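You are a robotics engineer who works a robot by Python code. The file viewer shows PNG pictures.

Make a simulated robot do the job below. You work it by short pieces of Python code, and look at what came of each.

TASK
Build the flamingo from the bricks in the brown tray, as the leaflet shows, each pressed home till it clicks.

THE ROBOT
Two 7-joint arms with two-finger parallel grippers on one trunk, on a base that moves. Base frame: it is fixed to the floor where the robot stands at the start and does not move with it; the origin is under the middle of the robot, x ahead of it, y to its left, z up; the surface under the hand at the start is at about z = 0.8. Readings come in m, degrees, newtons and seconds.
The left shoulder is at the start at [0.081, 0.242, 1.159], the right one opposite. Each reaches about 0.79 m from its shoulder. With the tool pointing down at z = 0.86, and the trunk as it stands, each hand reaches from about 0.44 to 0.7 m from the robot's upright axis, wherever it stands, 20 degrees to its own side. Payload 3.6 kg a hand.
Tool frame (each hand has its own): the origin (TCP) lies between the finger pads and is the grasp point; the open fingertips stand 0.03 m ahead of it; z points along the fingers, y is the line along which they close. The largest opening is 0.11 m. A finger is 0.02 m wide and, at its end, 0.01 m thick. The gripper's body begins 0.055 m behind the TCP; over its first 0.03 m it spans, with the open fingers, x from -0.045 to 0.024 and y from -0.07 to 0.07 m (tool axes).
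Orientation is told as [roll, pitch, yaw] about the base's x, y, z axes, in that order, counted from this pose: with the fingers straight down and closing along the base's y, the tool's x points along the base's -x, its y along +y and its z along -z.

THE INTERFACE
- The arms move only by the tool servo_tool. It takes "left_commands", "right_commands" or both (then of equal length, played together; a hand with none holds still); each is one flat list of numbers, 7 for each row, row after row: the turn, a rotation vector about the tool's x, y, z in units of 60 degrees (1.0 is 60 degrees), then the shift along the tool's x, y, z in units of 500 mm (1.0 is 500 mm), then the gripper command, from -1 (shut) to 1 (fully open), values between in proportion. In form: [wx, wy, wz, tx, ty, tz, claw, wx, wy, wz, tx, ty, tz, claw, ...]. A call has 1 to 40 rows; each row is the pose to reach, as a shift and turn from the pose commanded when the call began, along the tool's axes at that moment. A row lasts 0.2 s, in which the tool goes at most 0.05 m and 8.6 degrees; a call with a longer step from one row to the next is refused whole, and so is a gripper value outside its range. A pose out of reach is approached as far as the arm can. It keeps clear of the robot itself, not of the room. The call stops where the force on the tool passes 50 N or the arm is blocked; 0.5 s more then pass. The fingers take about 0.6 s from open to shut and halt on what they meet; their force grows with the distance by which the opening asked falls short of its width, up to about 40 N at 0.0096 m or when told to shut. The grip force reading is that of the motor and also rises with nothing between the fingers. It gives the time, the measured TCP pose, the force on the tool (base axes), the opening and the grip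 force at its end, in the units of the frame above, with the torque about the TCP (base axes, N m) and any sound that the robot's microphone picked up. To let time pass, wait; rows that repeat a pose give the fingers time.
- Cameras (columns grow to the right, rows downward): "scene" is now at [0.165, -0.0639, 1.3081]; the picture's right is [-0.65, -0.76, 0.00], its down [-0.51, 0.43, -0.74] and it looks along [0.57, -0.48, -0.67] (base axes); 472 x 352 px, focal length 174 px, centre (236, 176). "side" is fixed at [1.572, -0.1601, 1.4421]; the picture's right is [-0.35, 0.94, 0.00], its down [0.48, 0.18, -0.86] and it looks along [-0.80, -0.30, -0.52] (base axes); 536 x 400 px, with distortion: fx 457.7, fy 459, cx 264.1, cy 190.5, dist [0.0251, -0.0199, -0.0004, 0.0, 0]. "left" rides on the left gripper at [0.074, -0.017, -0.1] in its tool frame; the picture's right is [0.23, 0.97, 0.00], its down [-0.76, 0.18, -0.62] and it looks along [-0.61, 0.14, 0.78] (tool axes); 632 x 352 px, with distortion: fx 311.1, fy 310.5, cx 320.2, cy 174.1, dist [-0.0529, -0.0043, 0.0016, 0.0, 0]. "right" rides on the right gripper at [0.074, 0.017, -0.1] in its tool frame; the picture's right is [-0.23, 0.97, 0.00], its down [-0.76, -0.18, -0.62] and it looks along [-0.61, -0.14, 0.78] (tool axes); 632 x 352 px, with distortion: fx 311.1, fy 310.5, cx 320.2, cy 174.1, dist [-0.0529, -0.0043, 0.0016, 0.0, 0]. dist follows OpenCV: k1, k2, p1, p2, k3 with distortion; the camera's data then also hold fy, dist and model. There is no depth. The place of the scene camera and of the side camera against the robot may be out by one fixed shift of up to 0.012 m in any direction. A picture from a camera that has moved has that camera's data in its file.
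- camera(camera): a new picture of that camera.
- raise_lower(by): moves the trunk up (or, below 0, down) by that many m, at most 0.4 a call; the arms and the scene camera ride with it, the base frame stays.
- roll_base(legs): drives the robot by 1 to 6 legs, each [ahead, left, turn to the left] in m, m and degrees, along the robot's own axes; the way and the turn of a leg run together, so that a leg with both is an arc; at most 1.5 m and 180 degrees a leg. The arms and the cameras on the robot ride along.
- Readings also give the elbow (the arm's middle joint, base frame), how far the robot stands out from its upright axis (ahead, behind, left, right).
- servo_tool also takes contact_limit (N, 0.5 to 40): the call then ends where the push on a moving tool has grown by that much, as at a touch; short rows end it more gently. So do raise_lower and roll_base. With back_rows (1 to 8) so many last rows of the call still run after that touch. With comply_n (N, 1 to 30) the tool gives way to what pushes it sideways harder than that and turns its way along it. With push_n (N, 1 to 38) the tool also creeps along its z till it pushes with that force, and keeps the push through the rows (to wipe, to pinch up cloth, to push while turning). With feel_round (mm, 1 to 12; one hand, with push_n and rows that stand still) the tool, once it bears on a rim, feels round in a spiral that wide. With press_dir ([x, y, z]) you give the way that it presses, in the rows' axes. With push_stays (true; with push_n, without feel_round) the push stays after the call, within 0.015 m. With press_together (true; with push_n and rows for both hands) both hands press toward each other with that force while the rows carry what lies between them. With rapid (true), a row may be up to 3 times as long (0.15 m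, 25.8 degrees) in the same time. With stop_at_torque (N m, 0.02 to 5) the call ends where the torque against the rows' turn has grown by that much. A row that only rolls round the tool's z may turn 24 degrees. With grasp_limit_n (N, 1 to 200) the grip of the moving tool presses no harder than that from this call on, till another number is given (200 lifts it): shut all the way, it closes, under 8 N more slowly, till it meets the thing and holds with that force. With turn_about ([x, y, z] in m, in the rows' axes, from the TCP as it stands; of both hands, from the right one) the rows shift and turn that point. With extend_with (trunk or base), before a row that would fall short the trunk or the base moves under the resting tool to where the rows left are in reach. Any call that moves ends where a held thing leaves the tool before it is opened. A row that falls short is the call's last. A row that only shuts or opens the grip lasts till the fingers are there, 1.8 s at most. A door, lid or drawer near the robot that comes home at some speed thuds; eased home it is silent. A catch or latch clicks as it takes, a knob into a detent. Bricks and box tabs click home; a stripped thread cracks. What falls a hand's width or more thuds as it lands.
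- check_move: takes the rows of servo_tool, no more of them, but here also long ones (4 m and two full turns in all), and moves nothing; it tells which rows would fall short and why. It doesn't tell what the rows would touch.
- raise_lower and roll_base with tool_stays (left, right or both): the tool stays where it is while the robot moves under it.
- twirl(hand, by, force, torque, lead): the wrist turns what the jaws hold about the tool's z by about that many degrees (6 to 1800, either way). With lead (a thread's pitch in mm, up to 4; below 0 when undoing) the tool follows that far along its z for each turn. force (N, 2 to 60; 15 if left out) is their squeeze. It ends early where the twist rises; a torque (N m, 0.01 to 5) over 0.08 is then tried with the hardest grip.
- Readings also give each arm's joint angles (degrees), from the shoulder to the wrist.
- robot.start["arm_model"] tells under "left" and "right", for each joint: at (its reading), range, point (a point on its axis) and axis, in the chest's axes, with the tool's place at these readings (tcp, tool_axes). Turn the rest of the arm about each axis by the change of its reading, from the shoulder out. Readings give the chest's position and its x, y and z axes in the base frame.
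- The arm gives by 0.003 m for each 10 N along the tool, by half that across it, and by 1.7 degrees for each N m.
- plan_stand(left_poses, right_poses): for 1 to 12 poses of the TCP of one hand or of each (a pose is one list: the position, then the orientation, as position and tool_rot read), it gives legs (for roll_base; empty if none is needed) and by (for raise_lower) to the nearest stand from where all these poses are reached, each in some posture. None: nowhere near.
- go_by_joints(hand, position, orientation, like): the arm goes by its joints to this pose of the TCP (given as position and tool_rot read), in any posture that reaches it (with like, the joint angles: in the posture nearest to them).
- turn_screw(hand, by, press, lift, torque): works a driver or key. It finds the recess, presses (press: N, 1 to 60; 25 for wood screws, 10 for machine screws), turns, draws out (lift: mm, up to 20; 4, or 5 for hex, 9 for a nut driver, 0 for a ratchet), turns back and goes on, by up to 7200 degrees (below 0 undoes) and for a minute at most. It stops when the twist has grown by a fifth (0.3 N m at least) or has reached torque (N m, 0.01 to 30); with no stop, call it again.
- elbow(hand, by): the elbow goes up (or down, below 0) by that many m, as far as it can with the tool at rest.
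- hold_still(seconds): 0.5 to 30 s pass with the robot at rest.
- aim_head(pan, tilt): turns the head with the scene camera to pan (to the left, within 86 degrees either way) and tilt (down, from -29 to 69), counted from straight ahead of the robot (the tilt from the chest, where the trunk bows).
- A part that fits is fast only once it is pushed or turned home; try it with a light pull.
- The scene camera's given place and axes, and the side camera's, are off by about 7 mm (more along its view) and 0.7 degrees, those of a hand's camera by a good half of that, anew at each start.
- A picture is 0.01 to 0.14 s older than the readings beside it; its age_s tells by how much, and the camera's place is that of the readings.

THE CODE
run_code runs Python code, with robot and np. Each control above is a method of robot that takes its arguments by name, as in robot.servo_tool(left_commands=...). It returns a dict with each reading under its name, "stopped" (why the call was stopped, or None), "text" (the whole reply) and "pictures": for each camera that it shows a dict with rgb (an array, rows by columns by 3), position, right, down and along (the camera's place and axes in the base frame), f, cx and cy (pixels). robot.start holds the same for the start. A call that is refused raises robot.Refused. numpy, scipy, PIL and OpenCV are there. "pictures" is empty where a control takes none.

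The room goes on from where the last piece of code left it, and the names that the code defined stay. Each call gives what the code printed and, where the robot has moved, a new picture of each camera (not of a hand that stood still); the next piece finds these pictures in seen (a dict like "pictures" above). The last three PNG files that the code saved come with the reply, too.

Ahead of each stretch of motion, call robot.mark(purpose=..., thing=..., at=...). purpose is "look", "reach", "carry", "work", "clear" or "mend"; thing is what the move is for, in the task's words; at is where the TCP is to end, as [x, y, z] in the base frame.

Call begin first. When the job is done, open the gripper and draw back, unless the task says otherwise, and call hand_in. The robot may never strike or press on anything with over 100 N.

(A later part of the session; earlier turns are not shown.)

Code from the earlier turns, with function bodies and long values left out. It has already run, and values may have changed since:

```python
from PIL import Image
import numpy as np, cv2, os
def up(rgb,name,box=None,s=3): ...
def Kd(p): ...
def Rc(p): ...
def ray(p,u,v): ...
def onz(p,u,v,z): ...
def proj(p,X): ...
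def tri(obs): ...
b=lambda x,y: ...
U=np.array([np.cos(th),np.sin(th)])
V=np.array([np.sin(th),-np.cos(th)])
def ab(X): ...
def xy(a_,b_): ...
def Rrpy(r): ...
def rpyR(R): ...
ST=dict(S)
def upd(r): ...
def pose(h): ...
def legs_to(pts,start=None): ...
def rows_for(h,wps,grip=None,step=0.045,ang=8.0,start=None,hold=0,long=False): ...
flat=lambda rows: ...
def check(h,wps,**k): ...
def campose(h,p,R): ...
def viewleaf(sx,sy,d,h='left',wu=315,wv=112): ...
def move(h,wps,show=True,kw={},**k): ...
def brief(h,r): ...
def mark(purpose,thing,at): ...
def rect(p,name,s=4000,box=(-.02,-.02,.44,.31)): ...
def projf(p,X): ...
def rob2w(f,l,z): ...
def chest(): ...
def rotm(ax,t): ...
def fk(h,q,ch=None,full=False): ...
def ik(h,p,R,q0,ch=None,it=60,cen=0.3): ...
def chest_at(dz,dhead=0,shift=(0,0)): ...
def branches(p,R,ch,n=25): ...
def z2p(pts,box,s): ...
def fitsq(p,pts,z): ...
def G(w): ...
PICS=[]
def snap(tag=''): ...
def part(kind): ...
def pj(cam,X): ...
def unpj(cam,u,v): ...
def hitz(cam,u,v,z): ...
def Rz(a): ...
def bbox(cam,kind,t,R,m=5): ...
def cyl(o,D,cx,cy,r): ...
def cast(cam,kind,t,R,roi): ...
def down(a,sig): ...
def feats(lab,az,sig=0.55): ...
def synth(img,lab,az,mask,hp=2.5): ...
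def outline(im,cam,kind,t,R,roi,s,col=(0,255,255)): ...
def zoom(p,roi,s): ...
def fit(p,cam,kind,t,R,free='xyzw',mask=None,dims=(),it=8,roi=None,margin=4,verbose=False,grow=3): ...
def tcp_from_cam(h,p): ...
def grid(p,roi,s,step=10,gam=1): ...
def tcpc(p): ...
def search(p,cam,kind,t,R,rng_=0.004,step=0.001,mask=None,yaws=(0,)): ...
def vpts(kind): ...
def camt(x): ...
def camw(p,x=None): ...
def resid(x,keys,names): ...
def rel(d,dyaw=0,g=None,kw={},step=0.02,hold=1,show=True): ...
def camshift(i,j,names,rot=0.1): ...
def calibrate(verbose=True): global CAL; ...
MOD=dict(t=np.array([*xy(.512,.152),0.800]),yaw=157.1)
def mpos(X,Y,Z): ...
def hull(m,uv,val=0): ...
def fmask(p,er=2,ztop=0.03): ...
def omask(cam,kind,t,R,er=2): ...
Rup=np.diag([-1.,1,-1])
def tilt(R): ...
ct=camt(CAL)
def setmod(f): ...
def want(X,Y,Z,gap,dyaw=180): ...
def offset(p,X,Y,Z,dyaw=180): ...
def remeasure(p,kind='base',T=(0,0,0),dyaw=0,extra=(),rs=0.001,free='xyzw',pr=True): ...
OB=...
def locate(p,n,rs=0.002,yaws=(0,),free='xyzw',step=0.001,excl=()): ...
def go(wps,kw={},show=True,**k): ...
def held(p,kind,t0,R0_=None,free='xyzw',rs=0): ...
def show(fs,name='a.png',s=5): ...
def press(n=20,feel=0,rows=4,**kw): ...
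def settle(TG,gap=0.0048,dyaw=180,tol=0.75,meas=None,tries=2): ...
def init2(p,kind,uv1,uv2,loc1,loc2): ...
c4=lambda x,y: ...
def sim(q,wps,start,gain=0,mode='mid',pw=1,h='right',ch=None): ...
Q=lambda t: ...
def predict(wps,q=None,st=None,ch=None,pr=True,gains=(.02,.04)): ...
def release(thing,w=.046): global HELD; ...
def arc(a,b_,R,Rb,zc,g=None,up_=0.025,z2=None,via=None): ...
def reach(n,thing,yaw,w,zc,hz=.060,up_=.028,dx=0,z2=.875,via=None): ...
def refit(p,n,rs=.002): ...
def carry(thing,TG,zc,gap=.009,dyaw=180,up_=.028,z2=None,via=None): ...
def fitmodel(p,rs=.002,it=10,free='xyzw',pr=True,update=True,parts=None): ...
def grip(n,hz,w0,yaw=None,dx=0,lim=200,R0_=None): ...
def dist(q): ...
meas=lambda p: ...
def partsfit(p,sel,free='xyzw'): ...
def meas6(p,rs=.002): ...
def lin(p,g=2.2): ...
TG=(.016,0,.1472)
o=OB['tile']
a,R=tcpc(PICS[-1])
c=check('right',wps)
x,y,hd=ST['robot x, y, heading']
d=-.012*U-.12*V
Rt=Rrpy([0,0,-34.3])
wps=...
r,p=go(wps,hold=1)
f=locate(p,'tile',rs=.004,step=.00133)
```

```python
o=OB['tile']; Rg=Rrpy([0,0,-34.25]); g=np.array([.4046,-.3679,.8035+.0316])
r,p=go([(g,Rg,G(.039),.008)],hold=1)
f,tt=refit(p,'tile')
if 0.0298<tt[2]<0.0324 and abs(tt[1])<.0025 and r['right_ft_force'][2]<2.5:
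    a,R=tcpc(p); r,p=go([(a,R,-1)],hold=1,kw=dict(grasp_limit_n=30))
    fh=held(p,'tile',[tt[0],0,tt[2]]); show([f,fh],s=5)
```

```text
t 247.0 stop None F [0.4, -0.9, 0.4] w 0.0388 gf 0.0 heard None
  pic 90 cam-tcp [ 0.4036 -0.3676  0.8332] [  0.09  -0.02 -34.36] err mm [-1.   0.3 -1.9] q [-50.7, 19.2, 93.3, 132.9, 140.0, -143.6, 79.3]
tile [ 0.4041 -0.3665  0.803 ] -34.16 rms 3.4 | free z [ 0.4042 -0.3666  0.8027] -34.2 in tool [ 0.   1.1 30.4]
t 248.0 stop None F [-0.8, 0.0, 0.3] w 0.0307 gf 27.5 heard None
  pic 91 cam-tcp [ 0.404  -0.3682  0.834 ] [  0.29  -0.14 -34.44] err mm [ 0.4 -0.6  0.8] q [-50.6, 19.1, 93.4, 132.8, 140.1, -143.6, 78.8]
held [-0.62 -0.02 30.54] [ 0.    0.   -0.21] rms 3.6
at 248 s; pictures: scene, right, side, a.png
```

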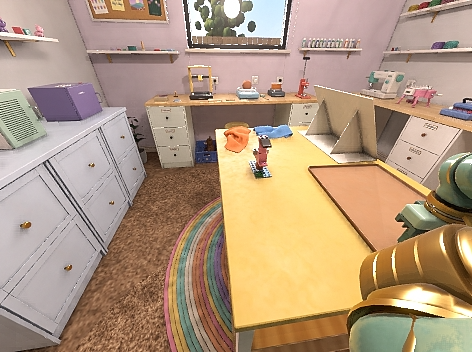

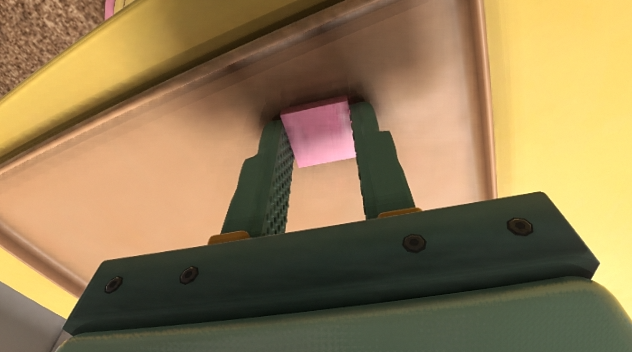

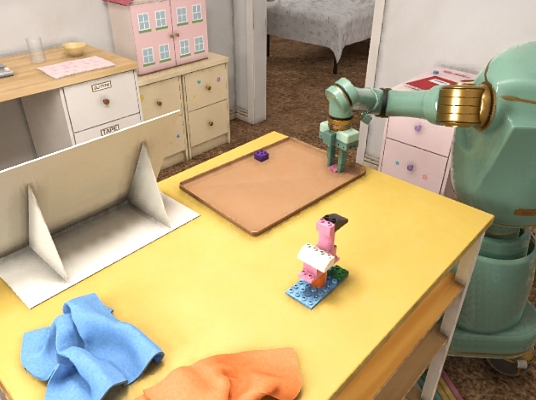

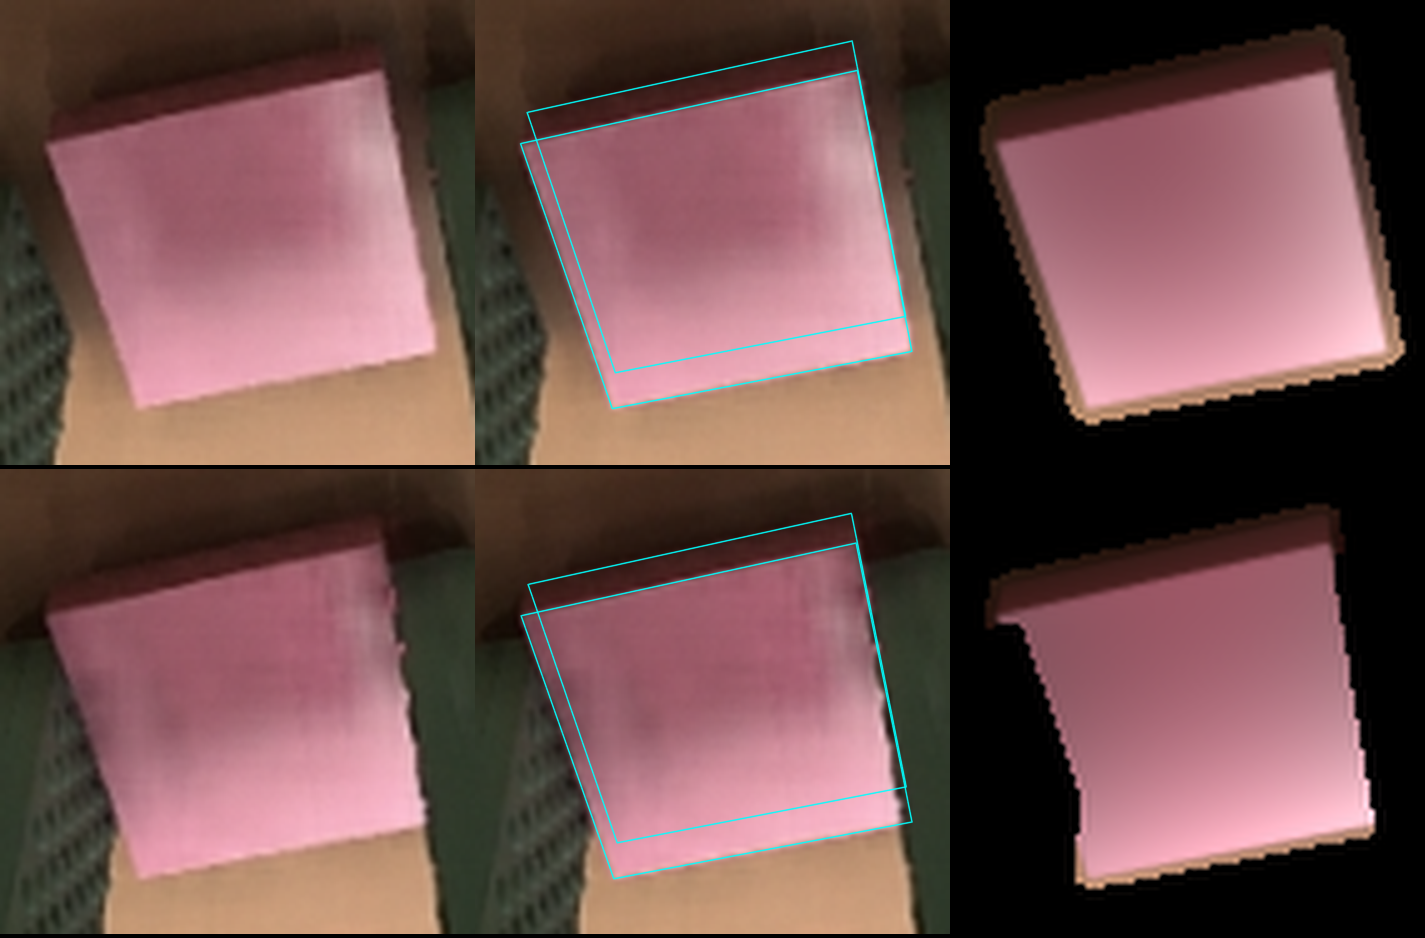

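```python
HELD=dict(kind='tile',t=np.array([-.0007,-.0001,.0308]),R=fh['R']); BIAS=np.array([-.0002,0,0]); MOD['t'][2]=.799
a,R=tcpc(PICS[-1]); w=want(*TG,.012)
wps=[(a+[0,0,.022],R,None,.012),(np.array([*xy(.25,.37),.872]),Rrpy([0,0,-31]),None,.035),(np.array([*xy(.385,.29),.92]),Rrpy([0,0,-26]),None,.03),(np.array([*xy(.465,.215),w[0][2]+.009]),Rrpy([0,0,-22]),None,.03),(w[0],w[1],None,.02)]
print(w[0],check('right',wps)); predict(wps,gains=(.01,.02,.04))
```

```text
[ 0.8668 -0.2881  0.989 ] every row is in reach
  elbow low 0.937 [-0.19   0.437] end 1.09 [0.222 0.259] q [ -49.  118.   85.   49.  142. -138.   78.] margin [ 9. 29. 50. 11. 20. 18. 85.] err 0.0
  elbow low 0.939 [-0.19   0.438] end 1.098 [0.219 0.26 ] q [ -45.  118.   77.   49.  143. -135.   75.] margin [ 7. 29. 50. 11. 20. 21. 86.] err 0.0
  elbow low 0.943 [-0.192  0.438] end 1.111 [0.216 0.26 ] q [ -39.  119.   64.   49.  147. -129.   71.] margin [ 4. 28. 51. 11. 17. 24. 86.] err 0.0
at 248 s; pictures: scene, side
```

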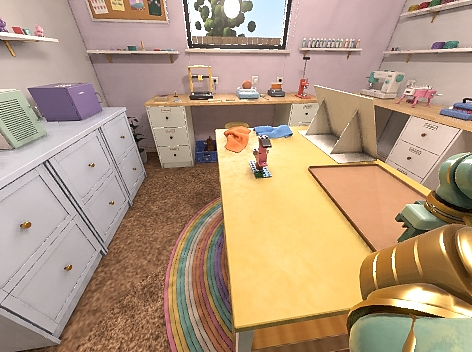

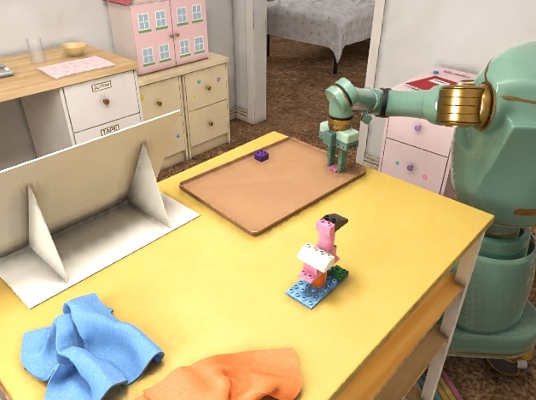

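```python
mark('carry','pink tile',want(*TG,0)[0])
r,p=go(wps,hold=1); assert np.linalg.norm(tcpc(p)[0]-w[0])<.008
fh=held(p,'tile',HELD['t'],HELD['R'])
fb=meas6(p,.003); print(offset(p,*TG)); show([fh,fb],s=4)
```

```text
t 252.9 stop None F [0.0, 0.4, -0.4] w 0.0307 gf 26.9 heard None
  pic 92 cam-tcp [ 0.8668 -0.2885  0.9878] [  0.19  -0.01 -21.46] err mm [ 0.  -0.4 -1.2] q [-47.1, 117.7, 82.2, 49.4, 142.9, -137.6, 77.7]
held [-0.91 -0.19 31.06] [ 0.    0.   -0.14] rms 6.6
model [ 0.8854 -0.2941  0.7983] 158.92 rms 10.7 it 8 [-0.3  0.7  0. ]
(array([ 0.84,  0.7 , 11.67]), array([-0.19,  0.01, -0.16]))
at 253 s; pictures: scene, right, side, a.png
```

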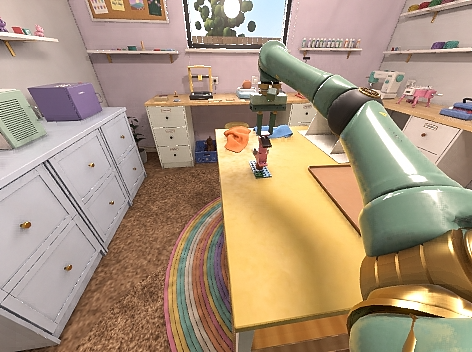

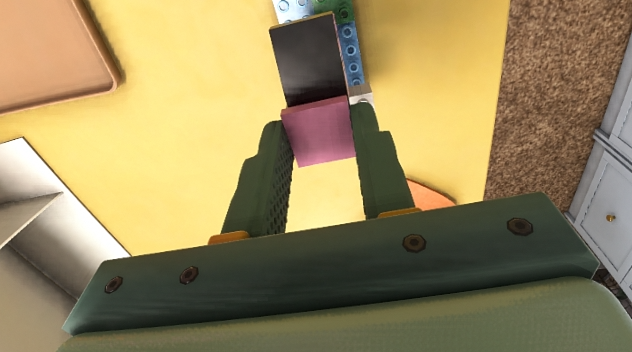

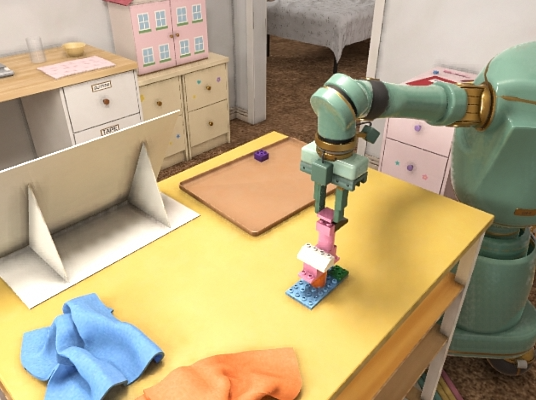

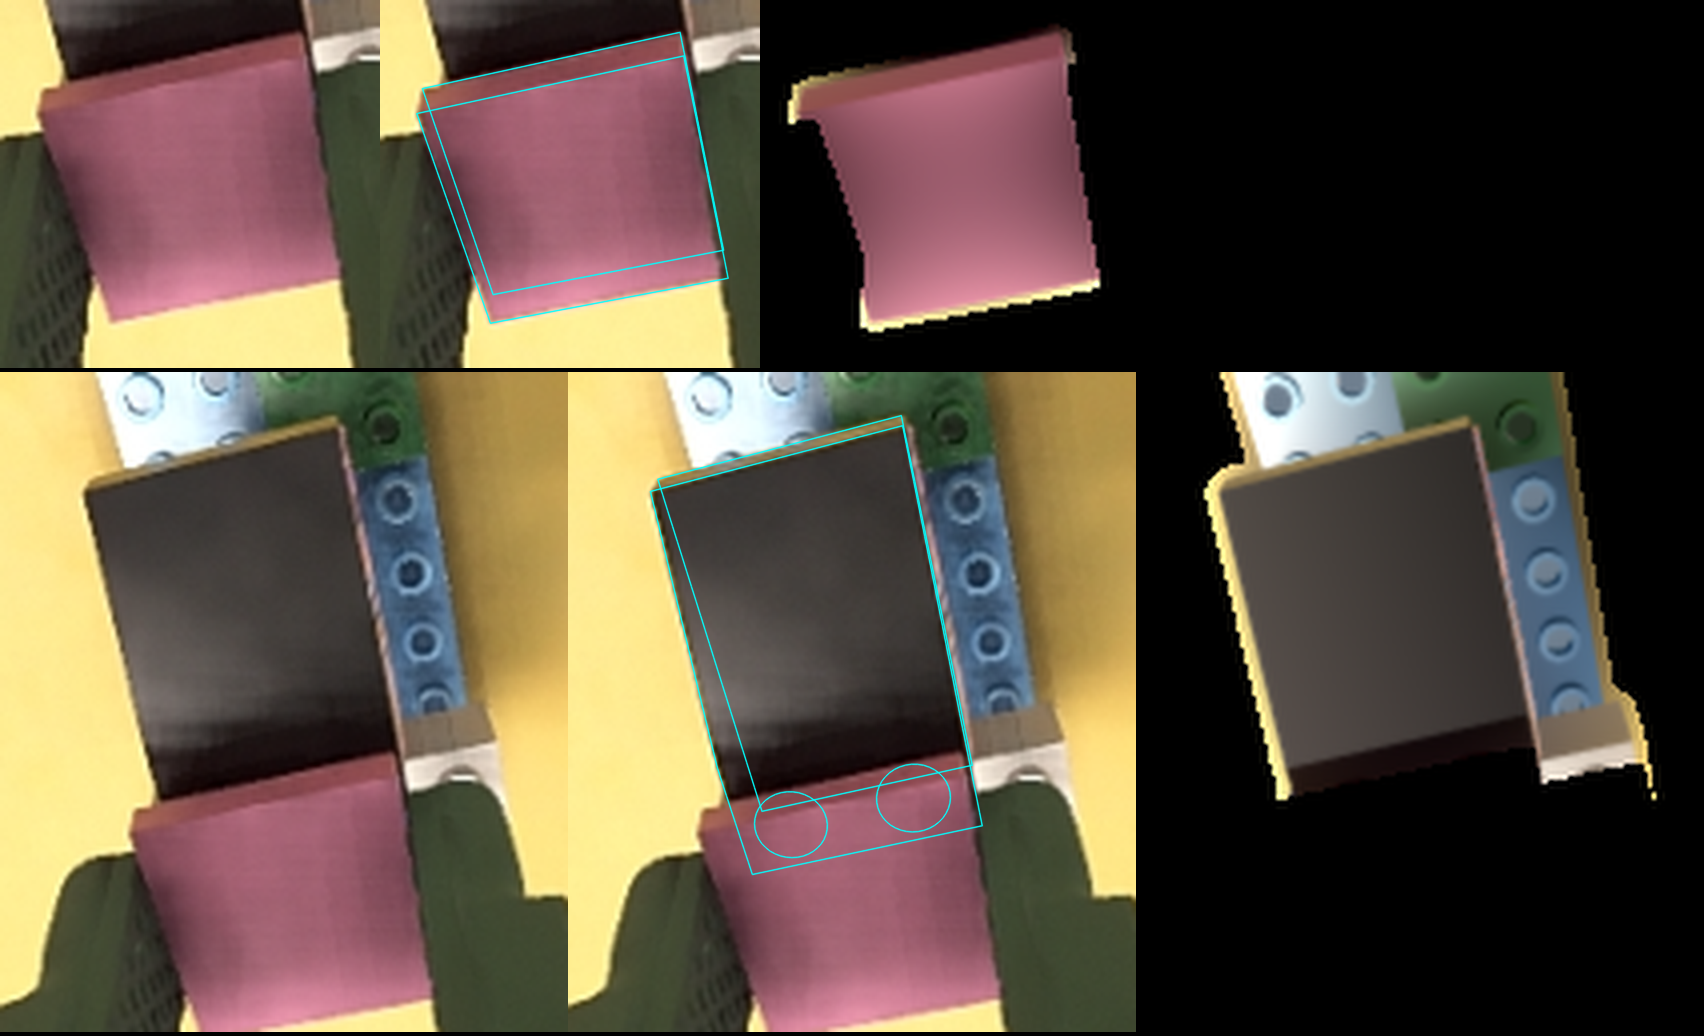

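```python
ok,fb=settle(TG,gap=.005,meas=lambda p: meas6(p,.002),tries=1); print(ok)
```

```text
t 253.6 stop None F [-0.5, 0.5, -0.6] w 0.0307 gf 27.2 heard None
  pic 93 cam-tcp [ 0.8682 -0.2896  0.9816] [ -0.    -0.06 -21.25] err mm [ 0.2 -1.5  0.5] q [-47.8, 117.5, 82.1, 49.9, 141.9, -136.1, 76.8]
model [ 0.8843 -0.2955  0.7987] 159.1 rms 10.4 it 3 [-0.05  0.57  0.  ]
offset [-1.09  0.21  5.08] [ 0.    0.06 -0.14]
False
at 254 s; pictures: scene, right, side
```

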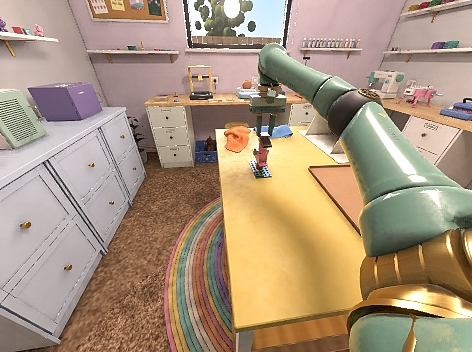

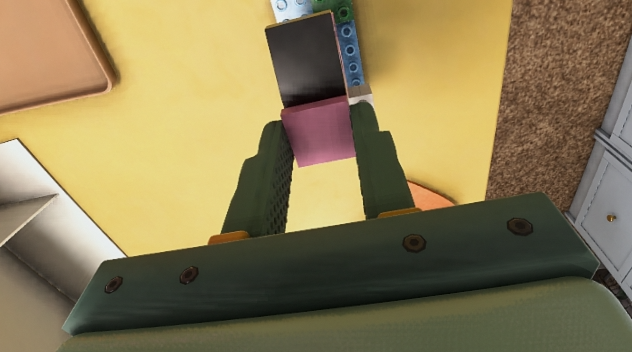

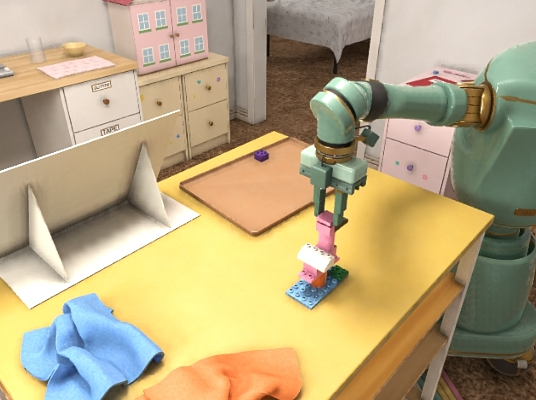

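```python
r,p=rel(Rz(MOD['yaw'])@[.0008,-.0002,-.0004])
fb=meas6(p,.001); d,rv=offset(p,*TG); print(d,rv)
if np.hypot(*(d[:2]+[.15,0]))<.7:
    mark('work','pink tile',want(*TG,0)[0])
    r,p=press(18,rows=6,press_dir=[-.05,-.05,1]); up(p['rgb'],'a.png',(220,0,420,220),5)
```

```text
t 255.0 stop None F [-1.2, 0.0, 0.6] w 0.0307 gf 27.1 heard None
  pic 94 cam-tcp [ 0.8682 -0.287   0.9818] [ -0.14  -0.03 -21.38] err mm [0.6 2.1 0.6] q [-47.8, 117.5, 82.0, 50.1, 141.9, -135.9, 77.0]
model [ 0.8843 -0.2945  0.799 ] 158.95 rms 10.5 it 6 [ 0.06  0.52 -0.  ]
[-0.29 -0.86  4.93] [ 0.14  0.03 -0.12]
at 255 s; pictures: scene, side
```

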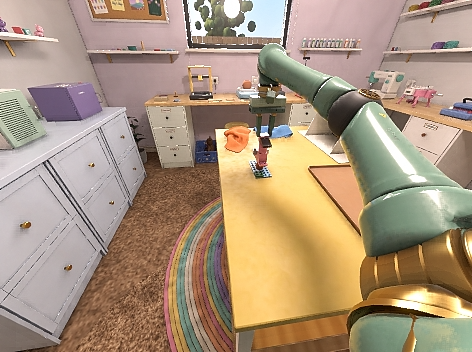

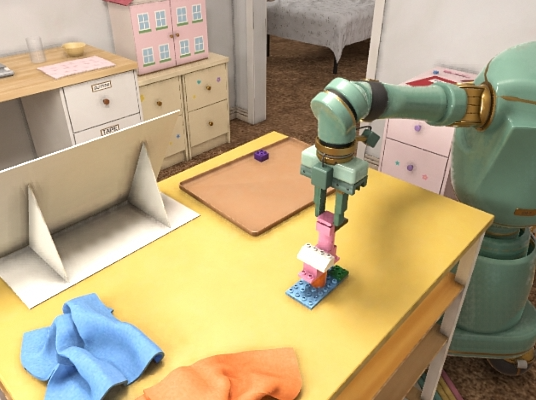

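```python
r,p=rel(Rz(MOD['yaw'])@[.0001,.0007,-.0003])
fb=meas6(p,.001); d,rv=offset(p,*TG); print(d,rv)
if np.hypot(*(d[:2]+[.15,0]))<.75:
    mark('work','pink tile',want(*TG,0)[0])
    r,p=press(18,rows=6,press_dir=[-.05,-.05,1]); up(p['rgb'],'a.png',(220,0,420,220),5)
```

```text
t 255.7 stop None F [0.0, -0.1, 1.0] w 0.0307 gf 27.6 heard None
  pic 95 cam-tcp [ 0.8666 -0.2865  0.9801] [ -0.05  -0.04 -21.38] err mm [-1.3  1.2 -1.4] q [-47.7, 117.1, 81.9, 50.7, 141.8, -135.8, 77.1]
model [ 0.883  -0.2929  0.7986] 158.92 rms 11.9 it 2 [ 0.04 -0.05  0.  ]
[1.03 0.16 3.42] [ 0.05  0.04 -0.08]
at 256 s; pictures: scene, side
```

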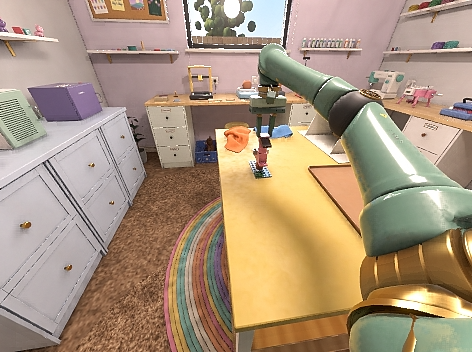

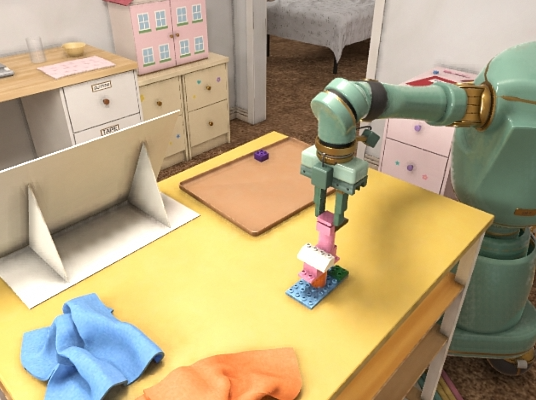

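```python
for i in (93,94,95):
    q=PICS[i]; mk=fmask(q,1)&omask(ct,'tile',HELD['t'],HELD['R'],1); Rb=Rup@Rz(180)
    f=fit(q,ct,'black',np.array([.024-.0007,0,.0308+.0045+.0192]),Rb,mask=mk,it=20,grow=2)
    g=fit(q,ct,'black',np.array([f['t'][0],f['t'][1],.0548]),f['R'],mask=mk,it=20,grow=2,free='xyw')
    print(i,(f['t']*1000).round(2),round(f['rms'],1),(g['t']*1000).round(2),tilt(g['R']@Rz(180)).round(2))
MOD['t']=np.array([.8818,-.2925,.7986]); 
fb=meas6(PICS[95],.001); print(offset(PICS[95],*TG))
A=np.concatenate([zoom(PICS[i],(250,0,390,130),5) for i in(94,95)],1); Image.fromarray(A).save('a.png')
```

```text
93 [23.53  0.23 53.45] 9.0 [24.42  0.03 54.8 ] [ 0.    0.   -0.07]
94 [23.75 -0.78 53.65] 9.0 [23.56 -1.05 54.8 ] [ 0.    0.   -0.05]
95 [23.28 -0.18 54.03] 8.8 [23.14 -0.34 54.8 ] [ 0.    0.   -0.14]
model [ 0.883  -0.2928  0.7987] 159.02 rms 11.7 it 1 [ 0.03  0.16 -0.  ]
(array([0.45, 0.24, 3.38]), array([ 0.05,  0.04, -0.18]))
at 256 s; pictures: a.png
```

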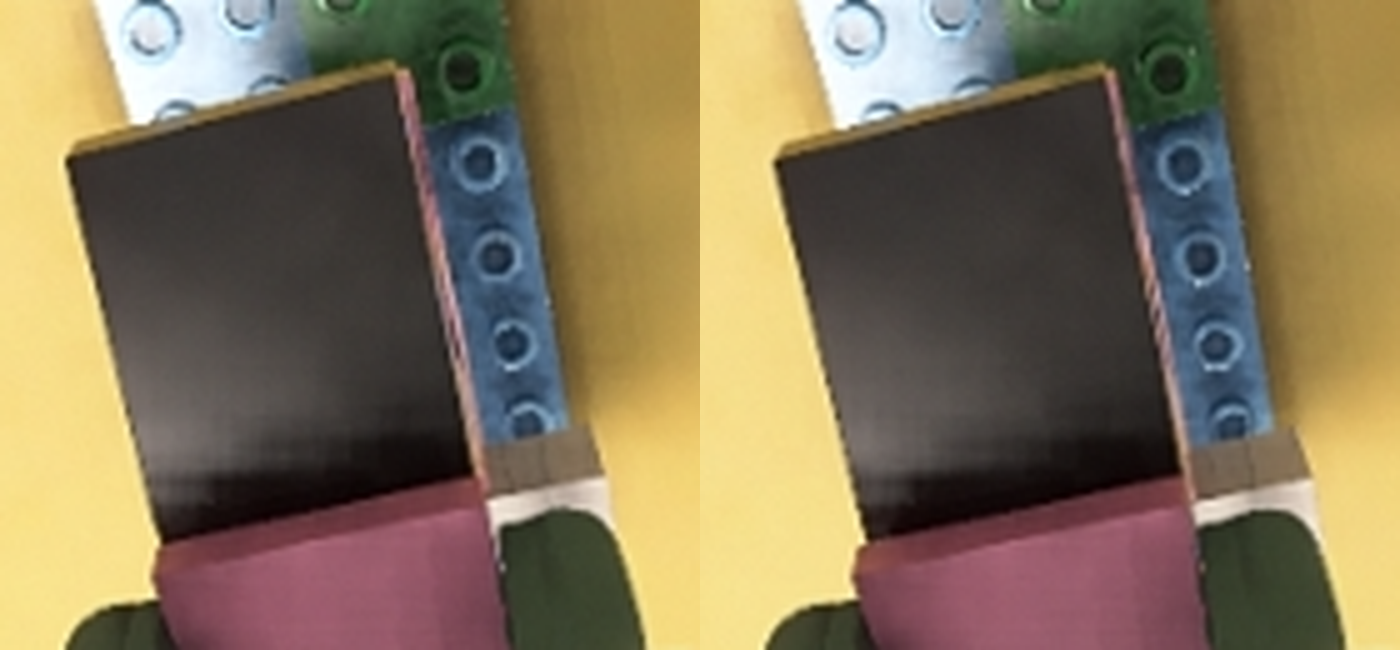

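```python
mark('work','pink tile',want(*TG,0)[0])
r,p=press(18,rows=6,press_dir=[-.05,-.05,1])
print(r['text'][:1500])
```

```text
t 257.1 stop None F [-0.7, -0.3, 19.2] T [-0.12, -0.09, -0.04] w 0.0307 HEARD click went None
  pic 96 cam-tcp [ 0.8664 -0.2883  0.9769] [ -0.02  -0.43 -21.28]
t: 257.1
left_position: [0.4688, 0.4091, 0.9116]
left_tool_rot: [-0.2, 0.9, 18.0]
left_ft_force: [0.3, -0.2, 0.6]
left_mean force: [0.02, 0.21, 0.31]
left_wrist_torque: [0.01, 0.0, 0.02]
left_grip_width: 0.11
left_grip_force: 0.1
left_joint angles: [120.1, 52.4, -81.5, 137.6, -112.6, 120.3, -133.7]
left_elbow: [0.3578, 0.6543, 1.0587]
right_position: [0.8653, -0.2873, 0.9778]
right_tool_rot: [0.0, -0.4, -21.3]
right_ft_force: [-0.7, -0.3, 19.2]
right_mean force: [-1.2, -0.69, 12.64]
right_wrist_torque: [-0.12, -0.09, -0.04]
right_grip_width: 0.0307
right_grip_force: 26.7
right_joint angles: [-48.3, 116.7, 81.6, 51.3, 140.8, -133.9, 76.1]
right_elbow: [0.6022, -0.2983, 1.0701]
right joints allow a turn about the tool's z of: [100.0, -270.0]
trunk travel left (down, up): [-0.135, 0.628]
robot x, y, heading: [0.1667, 0.1012, 17.6]
stands out: [0.605, 0.309, 0.555, 0.637]
chest position: [0.2684, 0.148, 1.0246]
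chest axes: [[0.9044, 0.279, -0.3228], [-0.3002, 0.9537, -0.0166], [0.3032, 0.1119, 0.9463]]
head pan, tilt: [-48.0, 34.9]
heard: click
at 257 s; pictures: scene, right, side
```

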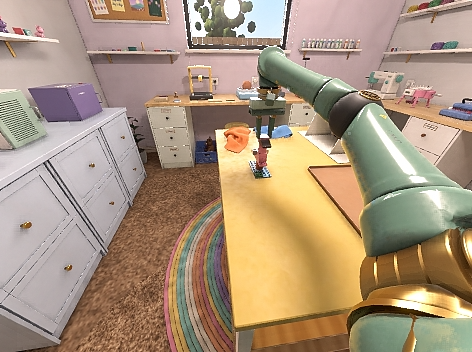

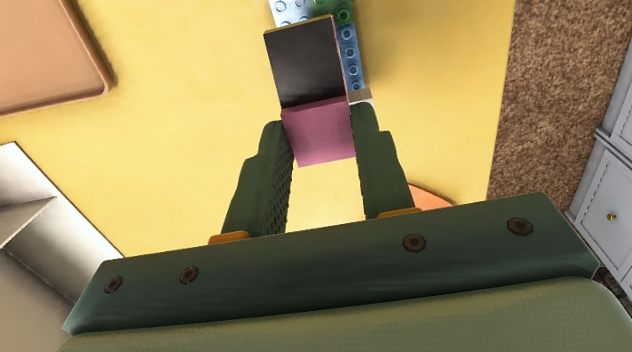

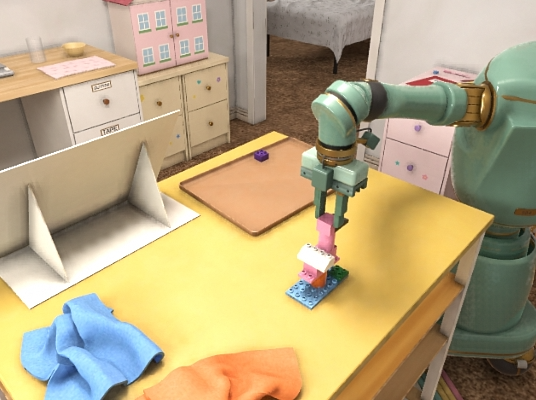

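```python
print(want(*TG,0)[0], tcpc(PICS[-1])[0])
print(offset(PICS[-1],*TG))
import inspect
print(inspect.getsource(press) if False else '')
s=robot.camera(camera='side')
pic=s['pictures']['side']
up(pic['rgb'],'side_zoom',(275,195,370,320),7)
print(s['text'][:600])
```

```text
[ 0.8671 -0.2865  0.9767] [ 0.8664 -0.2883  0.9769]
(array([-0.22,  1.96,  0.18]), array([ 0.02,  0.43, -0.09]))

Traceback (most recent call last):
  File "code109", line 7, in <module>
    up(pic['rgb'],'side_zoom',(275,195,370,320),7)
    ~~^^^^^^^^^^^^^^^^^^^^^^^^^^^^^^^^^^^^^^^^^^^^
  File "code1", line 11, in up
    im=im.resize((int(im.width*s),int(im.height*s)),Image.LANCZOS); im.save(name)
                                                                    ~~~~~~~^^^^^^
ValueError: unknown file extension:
at 257 s; pictures: none, as the robot has not moved
```

```python
up(pic['rgb'],'side_zoom.png',(275,195,370,320),7)
print(s['text'][:900])
```

```text
taken
at 257 s; pictures: side_zoom.png
```

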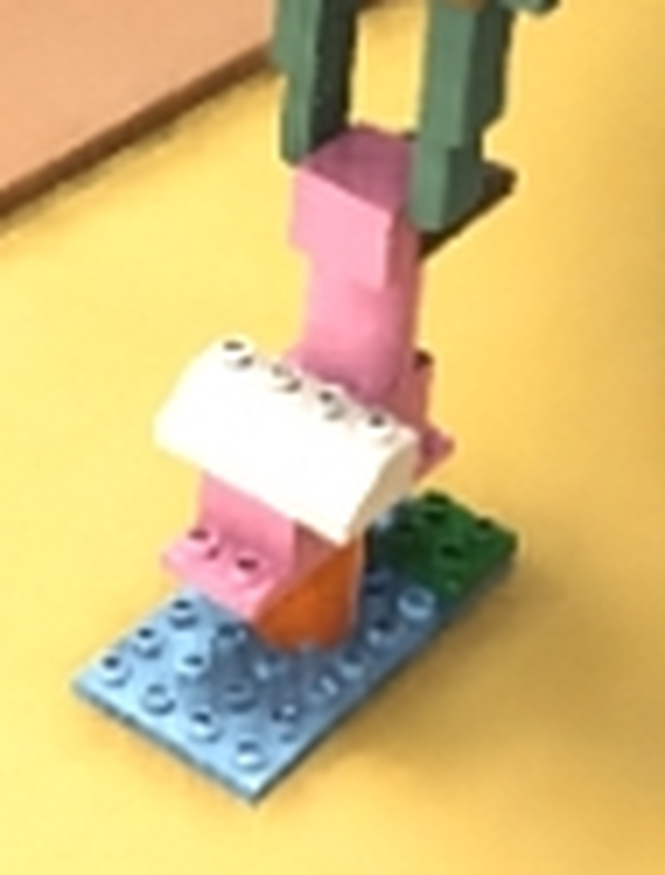

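```python
a,R=tcpc(PICS[-1]); a0=a.copy(); R0=R.copy()
mark('work','pink tile',a+[0,0,.003])
r=go([(a+[0,0,.003],R,None,.004)],hold=2)
r=r[0] if isinstance(r,tuple) else r
print(r['text'][:900])
```

```text
t 258.4 stop None F [0.6, -0.2, -1.4] w 0.0307 gf 27.2 heard None
  pic 97 cam-tcp [ 0.8686 -0.2889  0.9802] [-0.04 -0.45 -0.1 ] err mm [ 2.2 -0.6  0.3] q [-47.4, 117.5, 80.9, 49.9, 141.9, -135.2, 76.2]
t: 258.4
left_position: [0.4702, 0.4085, 0.9118]
left_tool_rot: [-0.1, 1.0, 18.0]
left_ft_force: [0.2, -0.5, 0.5]
left_mean force: [0.14, -0.25, 0.44]
left_wrist_torque: [0.02, -0.01, -0.02]
left_grip_width: 0.11
left_grip_force: 0.1
left_joint angles: [120.2, 52.4, -81.3, 137.6, -112.5, 120.4, -133.7]
left_elbow: [0.3552, 0.6541, 1.0568]
right_position: [0.8677, -0.2881, 0.9796]
right_tool_rot: [0.0, 0.1, -21.4]
right_ft_force: [0.6, -0.2, -1.4]
right_mean force: [0.03, -0.33, -0.52]
right_wrist_torque: [-0.01, 0.02, 0.02]
right_grip_width: 0.0307
right_grip_force: 27.2
right_joint angles: [-47.4, 117.5, 80.9, 49.9, 141.9, -135.2, 76.2]
right_elbow: [0.605, -0.2922, 1.0797]
right joints allow a turn about the tool's z of: [100.0, -270.0]
trunk travel left (down, up): [-0.135, 0.628]
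robot x, y, heading: [0.1667, 0.1012, 17.6]
stands out: [0.608, 0.309, 0.553, 0.639]
chest position: [0.2
at 258 s; pictures: scene, right, side
```

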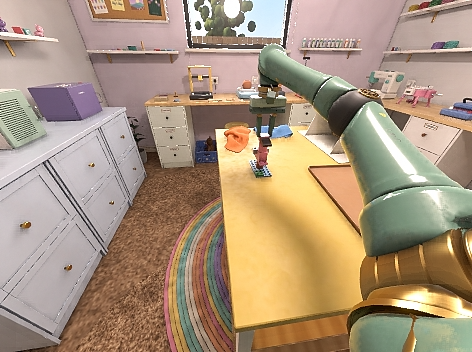

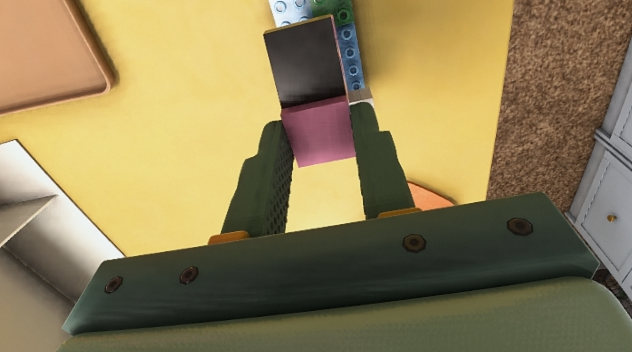

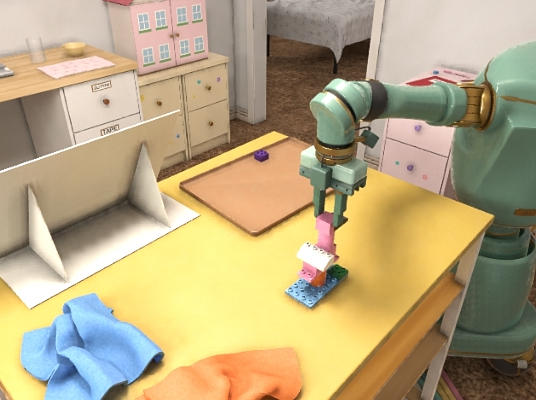

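```python
from PIL import Image
import cv2
A=PICS[-2]['rgb']; B=PICS[-1]['rgb']
def crop(x): return np.asarray(Image.fromarray(x[0:180,240:400]).resize((640,720),Image.LANCZOS))
Image.fromarray(np.hstack([crop(A),crop(B)])).save('cmp.png')
def sh(A,B,box):
    x0,y0,x1,y1=box
    a=cv2.cvtColor(A[y0:y1,x0:x1],cv2.COLOR_RGB2GRAY).astype(np.float32); b=cv2.cvtColor(B[y0:y1,x0:x1],cv2.COLOR_RGB2GRAY).astype(np.float32)
    w=np.eye(2,3,dtype=np.float32)
    try:
        cc,w=cv2.findTransformECC(a,b,w,cv2.MOTION_TRANSLATION)
    except Exception as e: return None
    return np.round(w[:,2],2),round(cc,3)
print('beak',sh(A,B,(255,10,330,60)),'base',sh(A,B,(342,20,372,90)),'tray',sh(A,B,(60,50,130,120)))
A2=pic['rgb'];B2=seen['side']['rgb']
print('side base',sh(A2,B2,(282,280,330,315)),'wing',sh(A2,B2,(295,240,340,275)),'head',sh(A2,B2,(312,205,352,240)))
```

```text
beak (array([ 0.04, -0.01], dtype=float32), 0.999) base (array([0.09, 0.15], dtype=float32), 0.979) tray (array([ 1.99, -2.38], dtype=float32), 0.979)
side base (array([-0.07, -0.42], dtype=float32), 0.949) wing (array([-0.44, -1.  ], dtype=float32), 0.956) head (array([-0.74, -1.26], dtype=float32), 0.986)
at 258 s; pictures: cmp.png
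```

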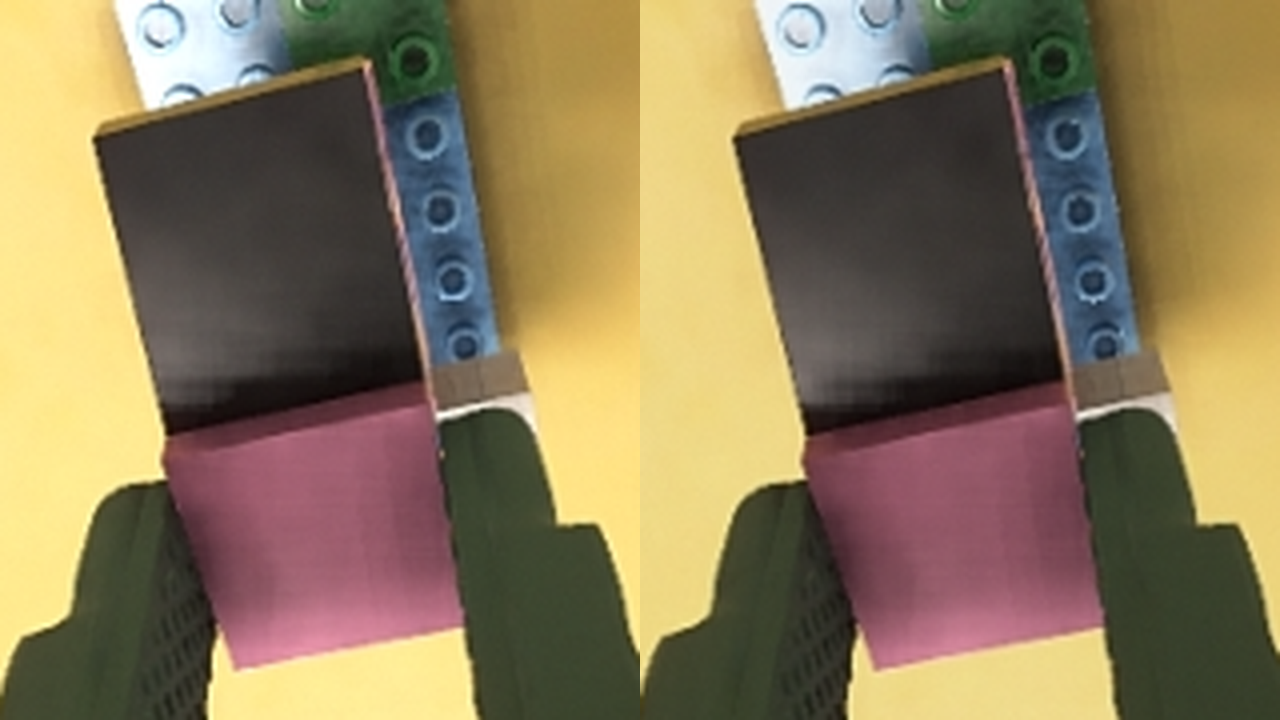

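```python
a,R=tcpc(PICS[-1])
b=a+[0,0,-.0032]
mark('carry','flamingo',b)
r=go([(b,R,None,.003)],hold=1)
r=r[0] if isinstance(r,tuple) else r
print(r['right_ft_force'], r.get('right_mean force'))
wps=[(b+[0,0,.035],R,G(.07),.02),(np.r_[xy(.40,.23)[:2],1.02],R,1.0,.04),(np.r_[xy(.33,.30)[:2],1.0],R,1.0,.04)]
print(wps[1][0],wps[2][0])
print(check('right',wps))
```

```text
t 259.2 stop None F [-0.6, 0.0, -1.1] w 0.0307 gf 27.3 heard None
  pic 98 cam-tcp [ 0.8682 -0.2872  0.9765] [ 0.06 -0.41 -0.13] err mm [-0.3  1.7 -0.4] q [-47.7, 117.2, 80.9, 50.5, 141.6, -134.5, 76.1]
[-0.6, 0.0, -1.1] None
[ 0.7678 -0.3176  1.02  ] [ 0.6765 -0.3558  1.    ]
every row is in reach
at 259 s; pictures: scene, side
```

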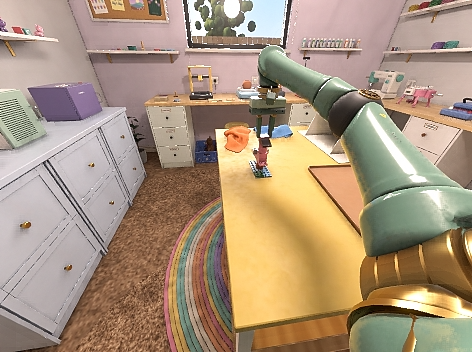

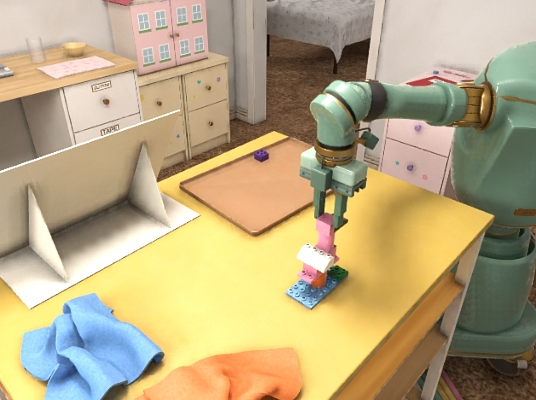

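```python
a,R=tcpc(PICS[-1])
b=a+[0,0,-.0007]
end=np.r_[xy(.33,.30)[:2],1.0]
mark('clear','flamingo',end)
wps=[(b,R,None,.003),(b,R,G(.046)),(b,R,G(.046)),(b+[0,0,.035],R,G(.07),.02),(np.r_[xy(.40,.23)[:2],1.02],R,1.0,.04),(end,R,1.0,.04)]
r=go(wps)
r=r[0] if isinstance(r,tuple) else r
print(r['text'][:1200])
```

```text
t 263.0 stop None F [-0.4, 0.0, -0.2] w 0.11 gf 0.1 heard None
  pic 99 cam-tcp [ 0.6745 -0.3581  1.0009] [-0.12 -0.39  0.29] err mm [-2.  -2.3  0.9] q [73.9, 107.0, -35.8, 93.3, 157.7, -141.7, 86.9]
t: 263.0
left_position: [0.47, 0.4085, 0.9116]
left_tool_rot: [-0.1, 1.0, 18.0]
left_ft_force: [0.9, 0.3, -0.1]
left_wrist_torque: [0.0, 0.01, 0.0]
left_grip_width: 0.11
left_grip_force: 0.0
left_joint angles: [120.0, 52.4, -81.5, 137.6, -112.6, 120.2, -133.7]
left_elbow: [0.3552, 0.6541, 1.0568]
right_position: [0.6739, -0.3579, 1.0016]
right_tool_rot: [0.0, 0.1, -21.0]
right_ft_force: [-0.4, 0.0, -0.2]
right_wrist_torque: [-0.02, -0.02, -0.02]
right_grip_width: 0.11
right_grip_force: 0.1
right_joint angles: [73.9, 107.0, -35.8, 93.3, 157.7, -141.7, 86.9]
right_elbow: [0.4193, -0.3914, 1.081]
right joints allow a turn about the tool's z of: [130.0, -270.0]
trunk travel left (down, up): [-0.135, 0.628]
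robot x, y, heading: [0.1667, 0.1012, 17.6]
stands out: [0.441, 0.309, 0.553, 0.65]
chest position: [0.2713, 0.1471, 1.0257]
chest axes: [[0.904, 0.2795, -0.3234], [-0.3003, 0.9537, -0.0151], [0.3043, 0.1108, 0.9461]]
head pan, tilt: [-48.0, 34.9]
at 263 s; pictures: scene, right, side
```

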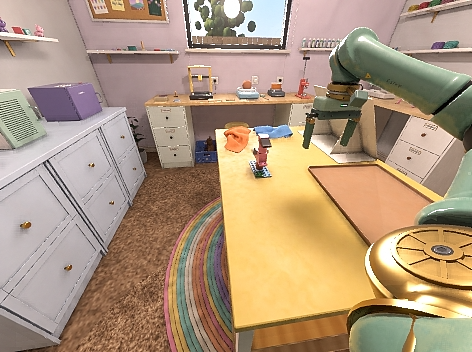

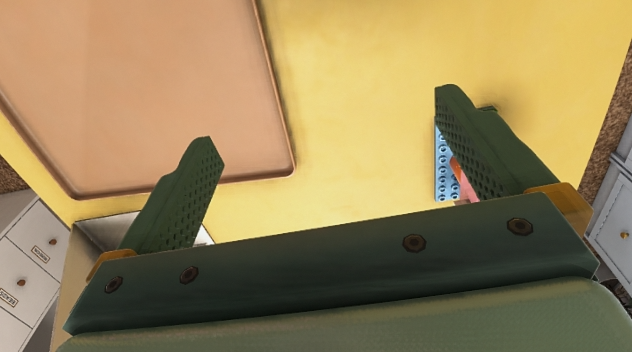

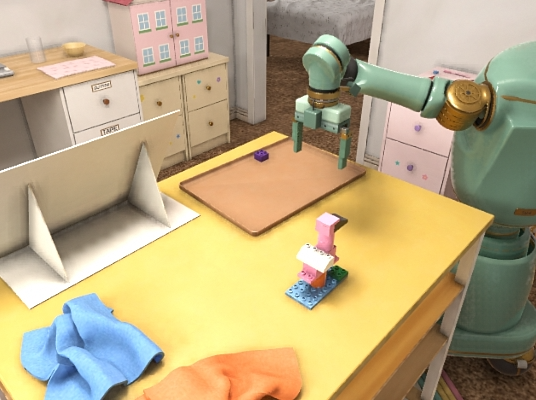

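```python
up(seen['side']['rgb'],'final_side.png',(275,200,370,320),7)
up(seen['scene']['rgb'],'final_scene.png',(235,125,290,190),12)
```

```text
at 263 s; pictures: final_side.png, final_scene.png
```

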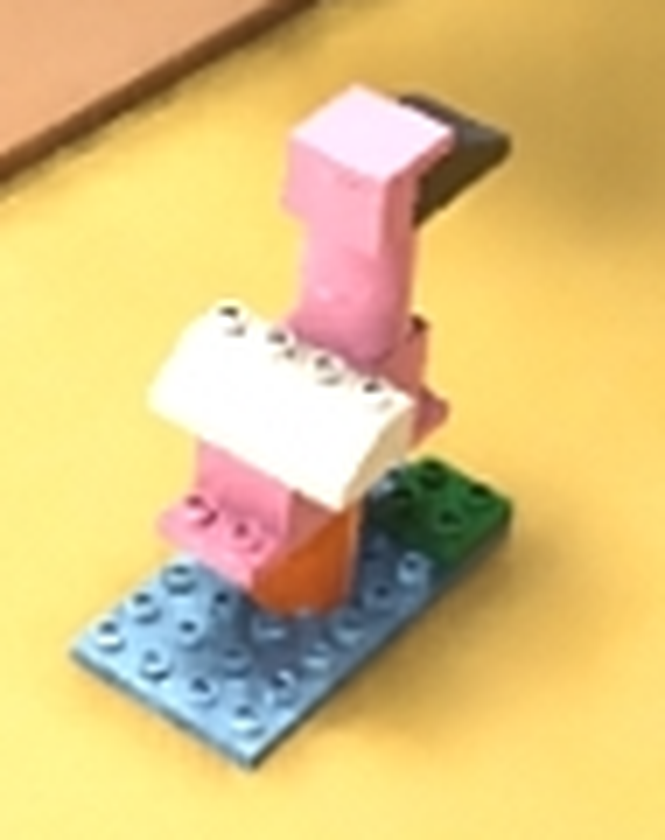

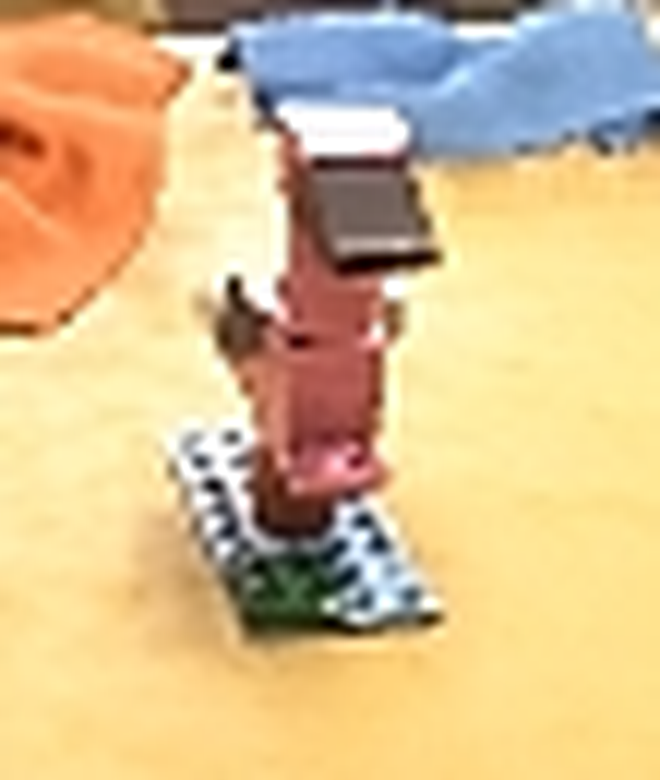

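Request:
hand_in()

```text
Handed in.
```

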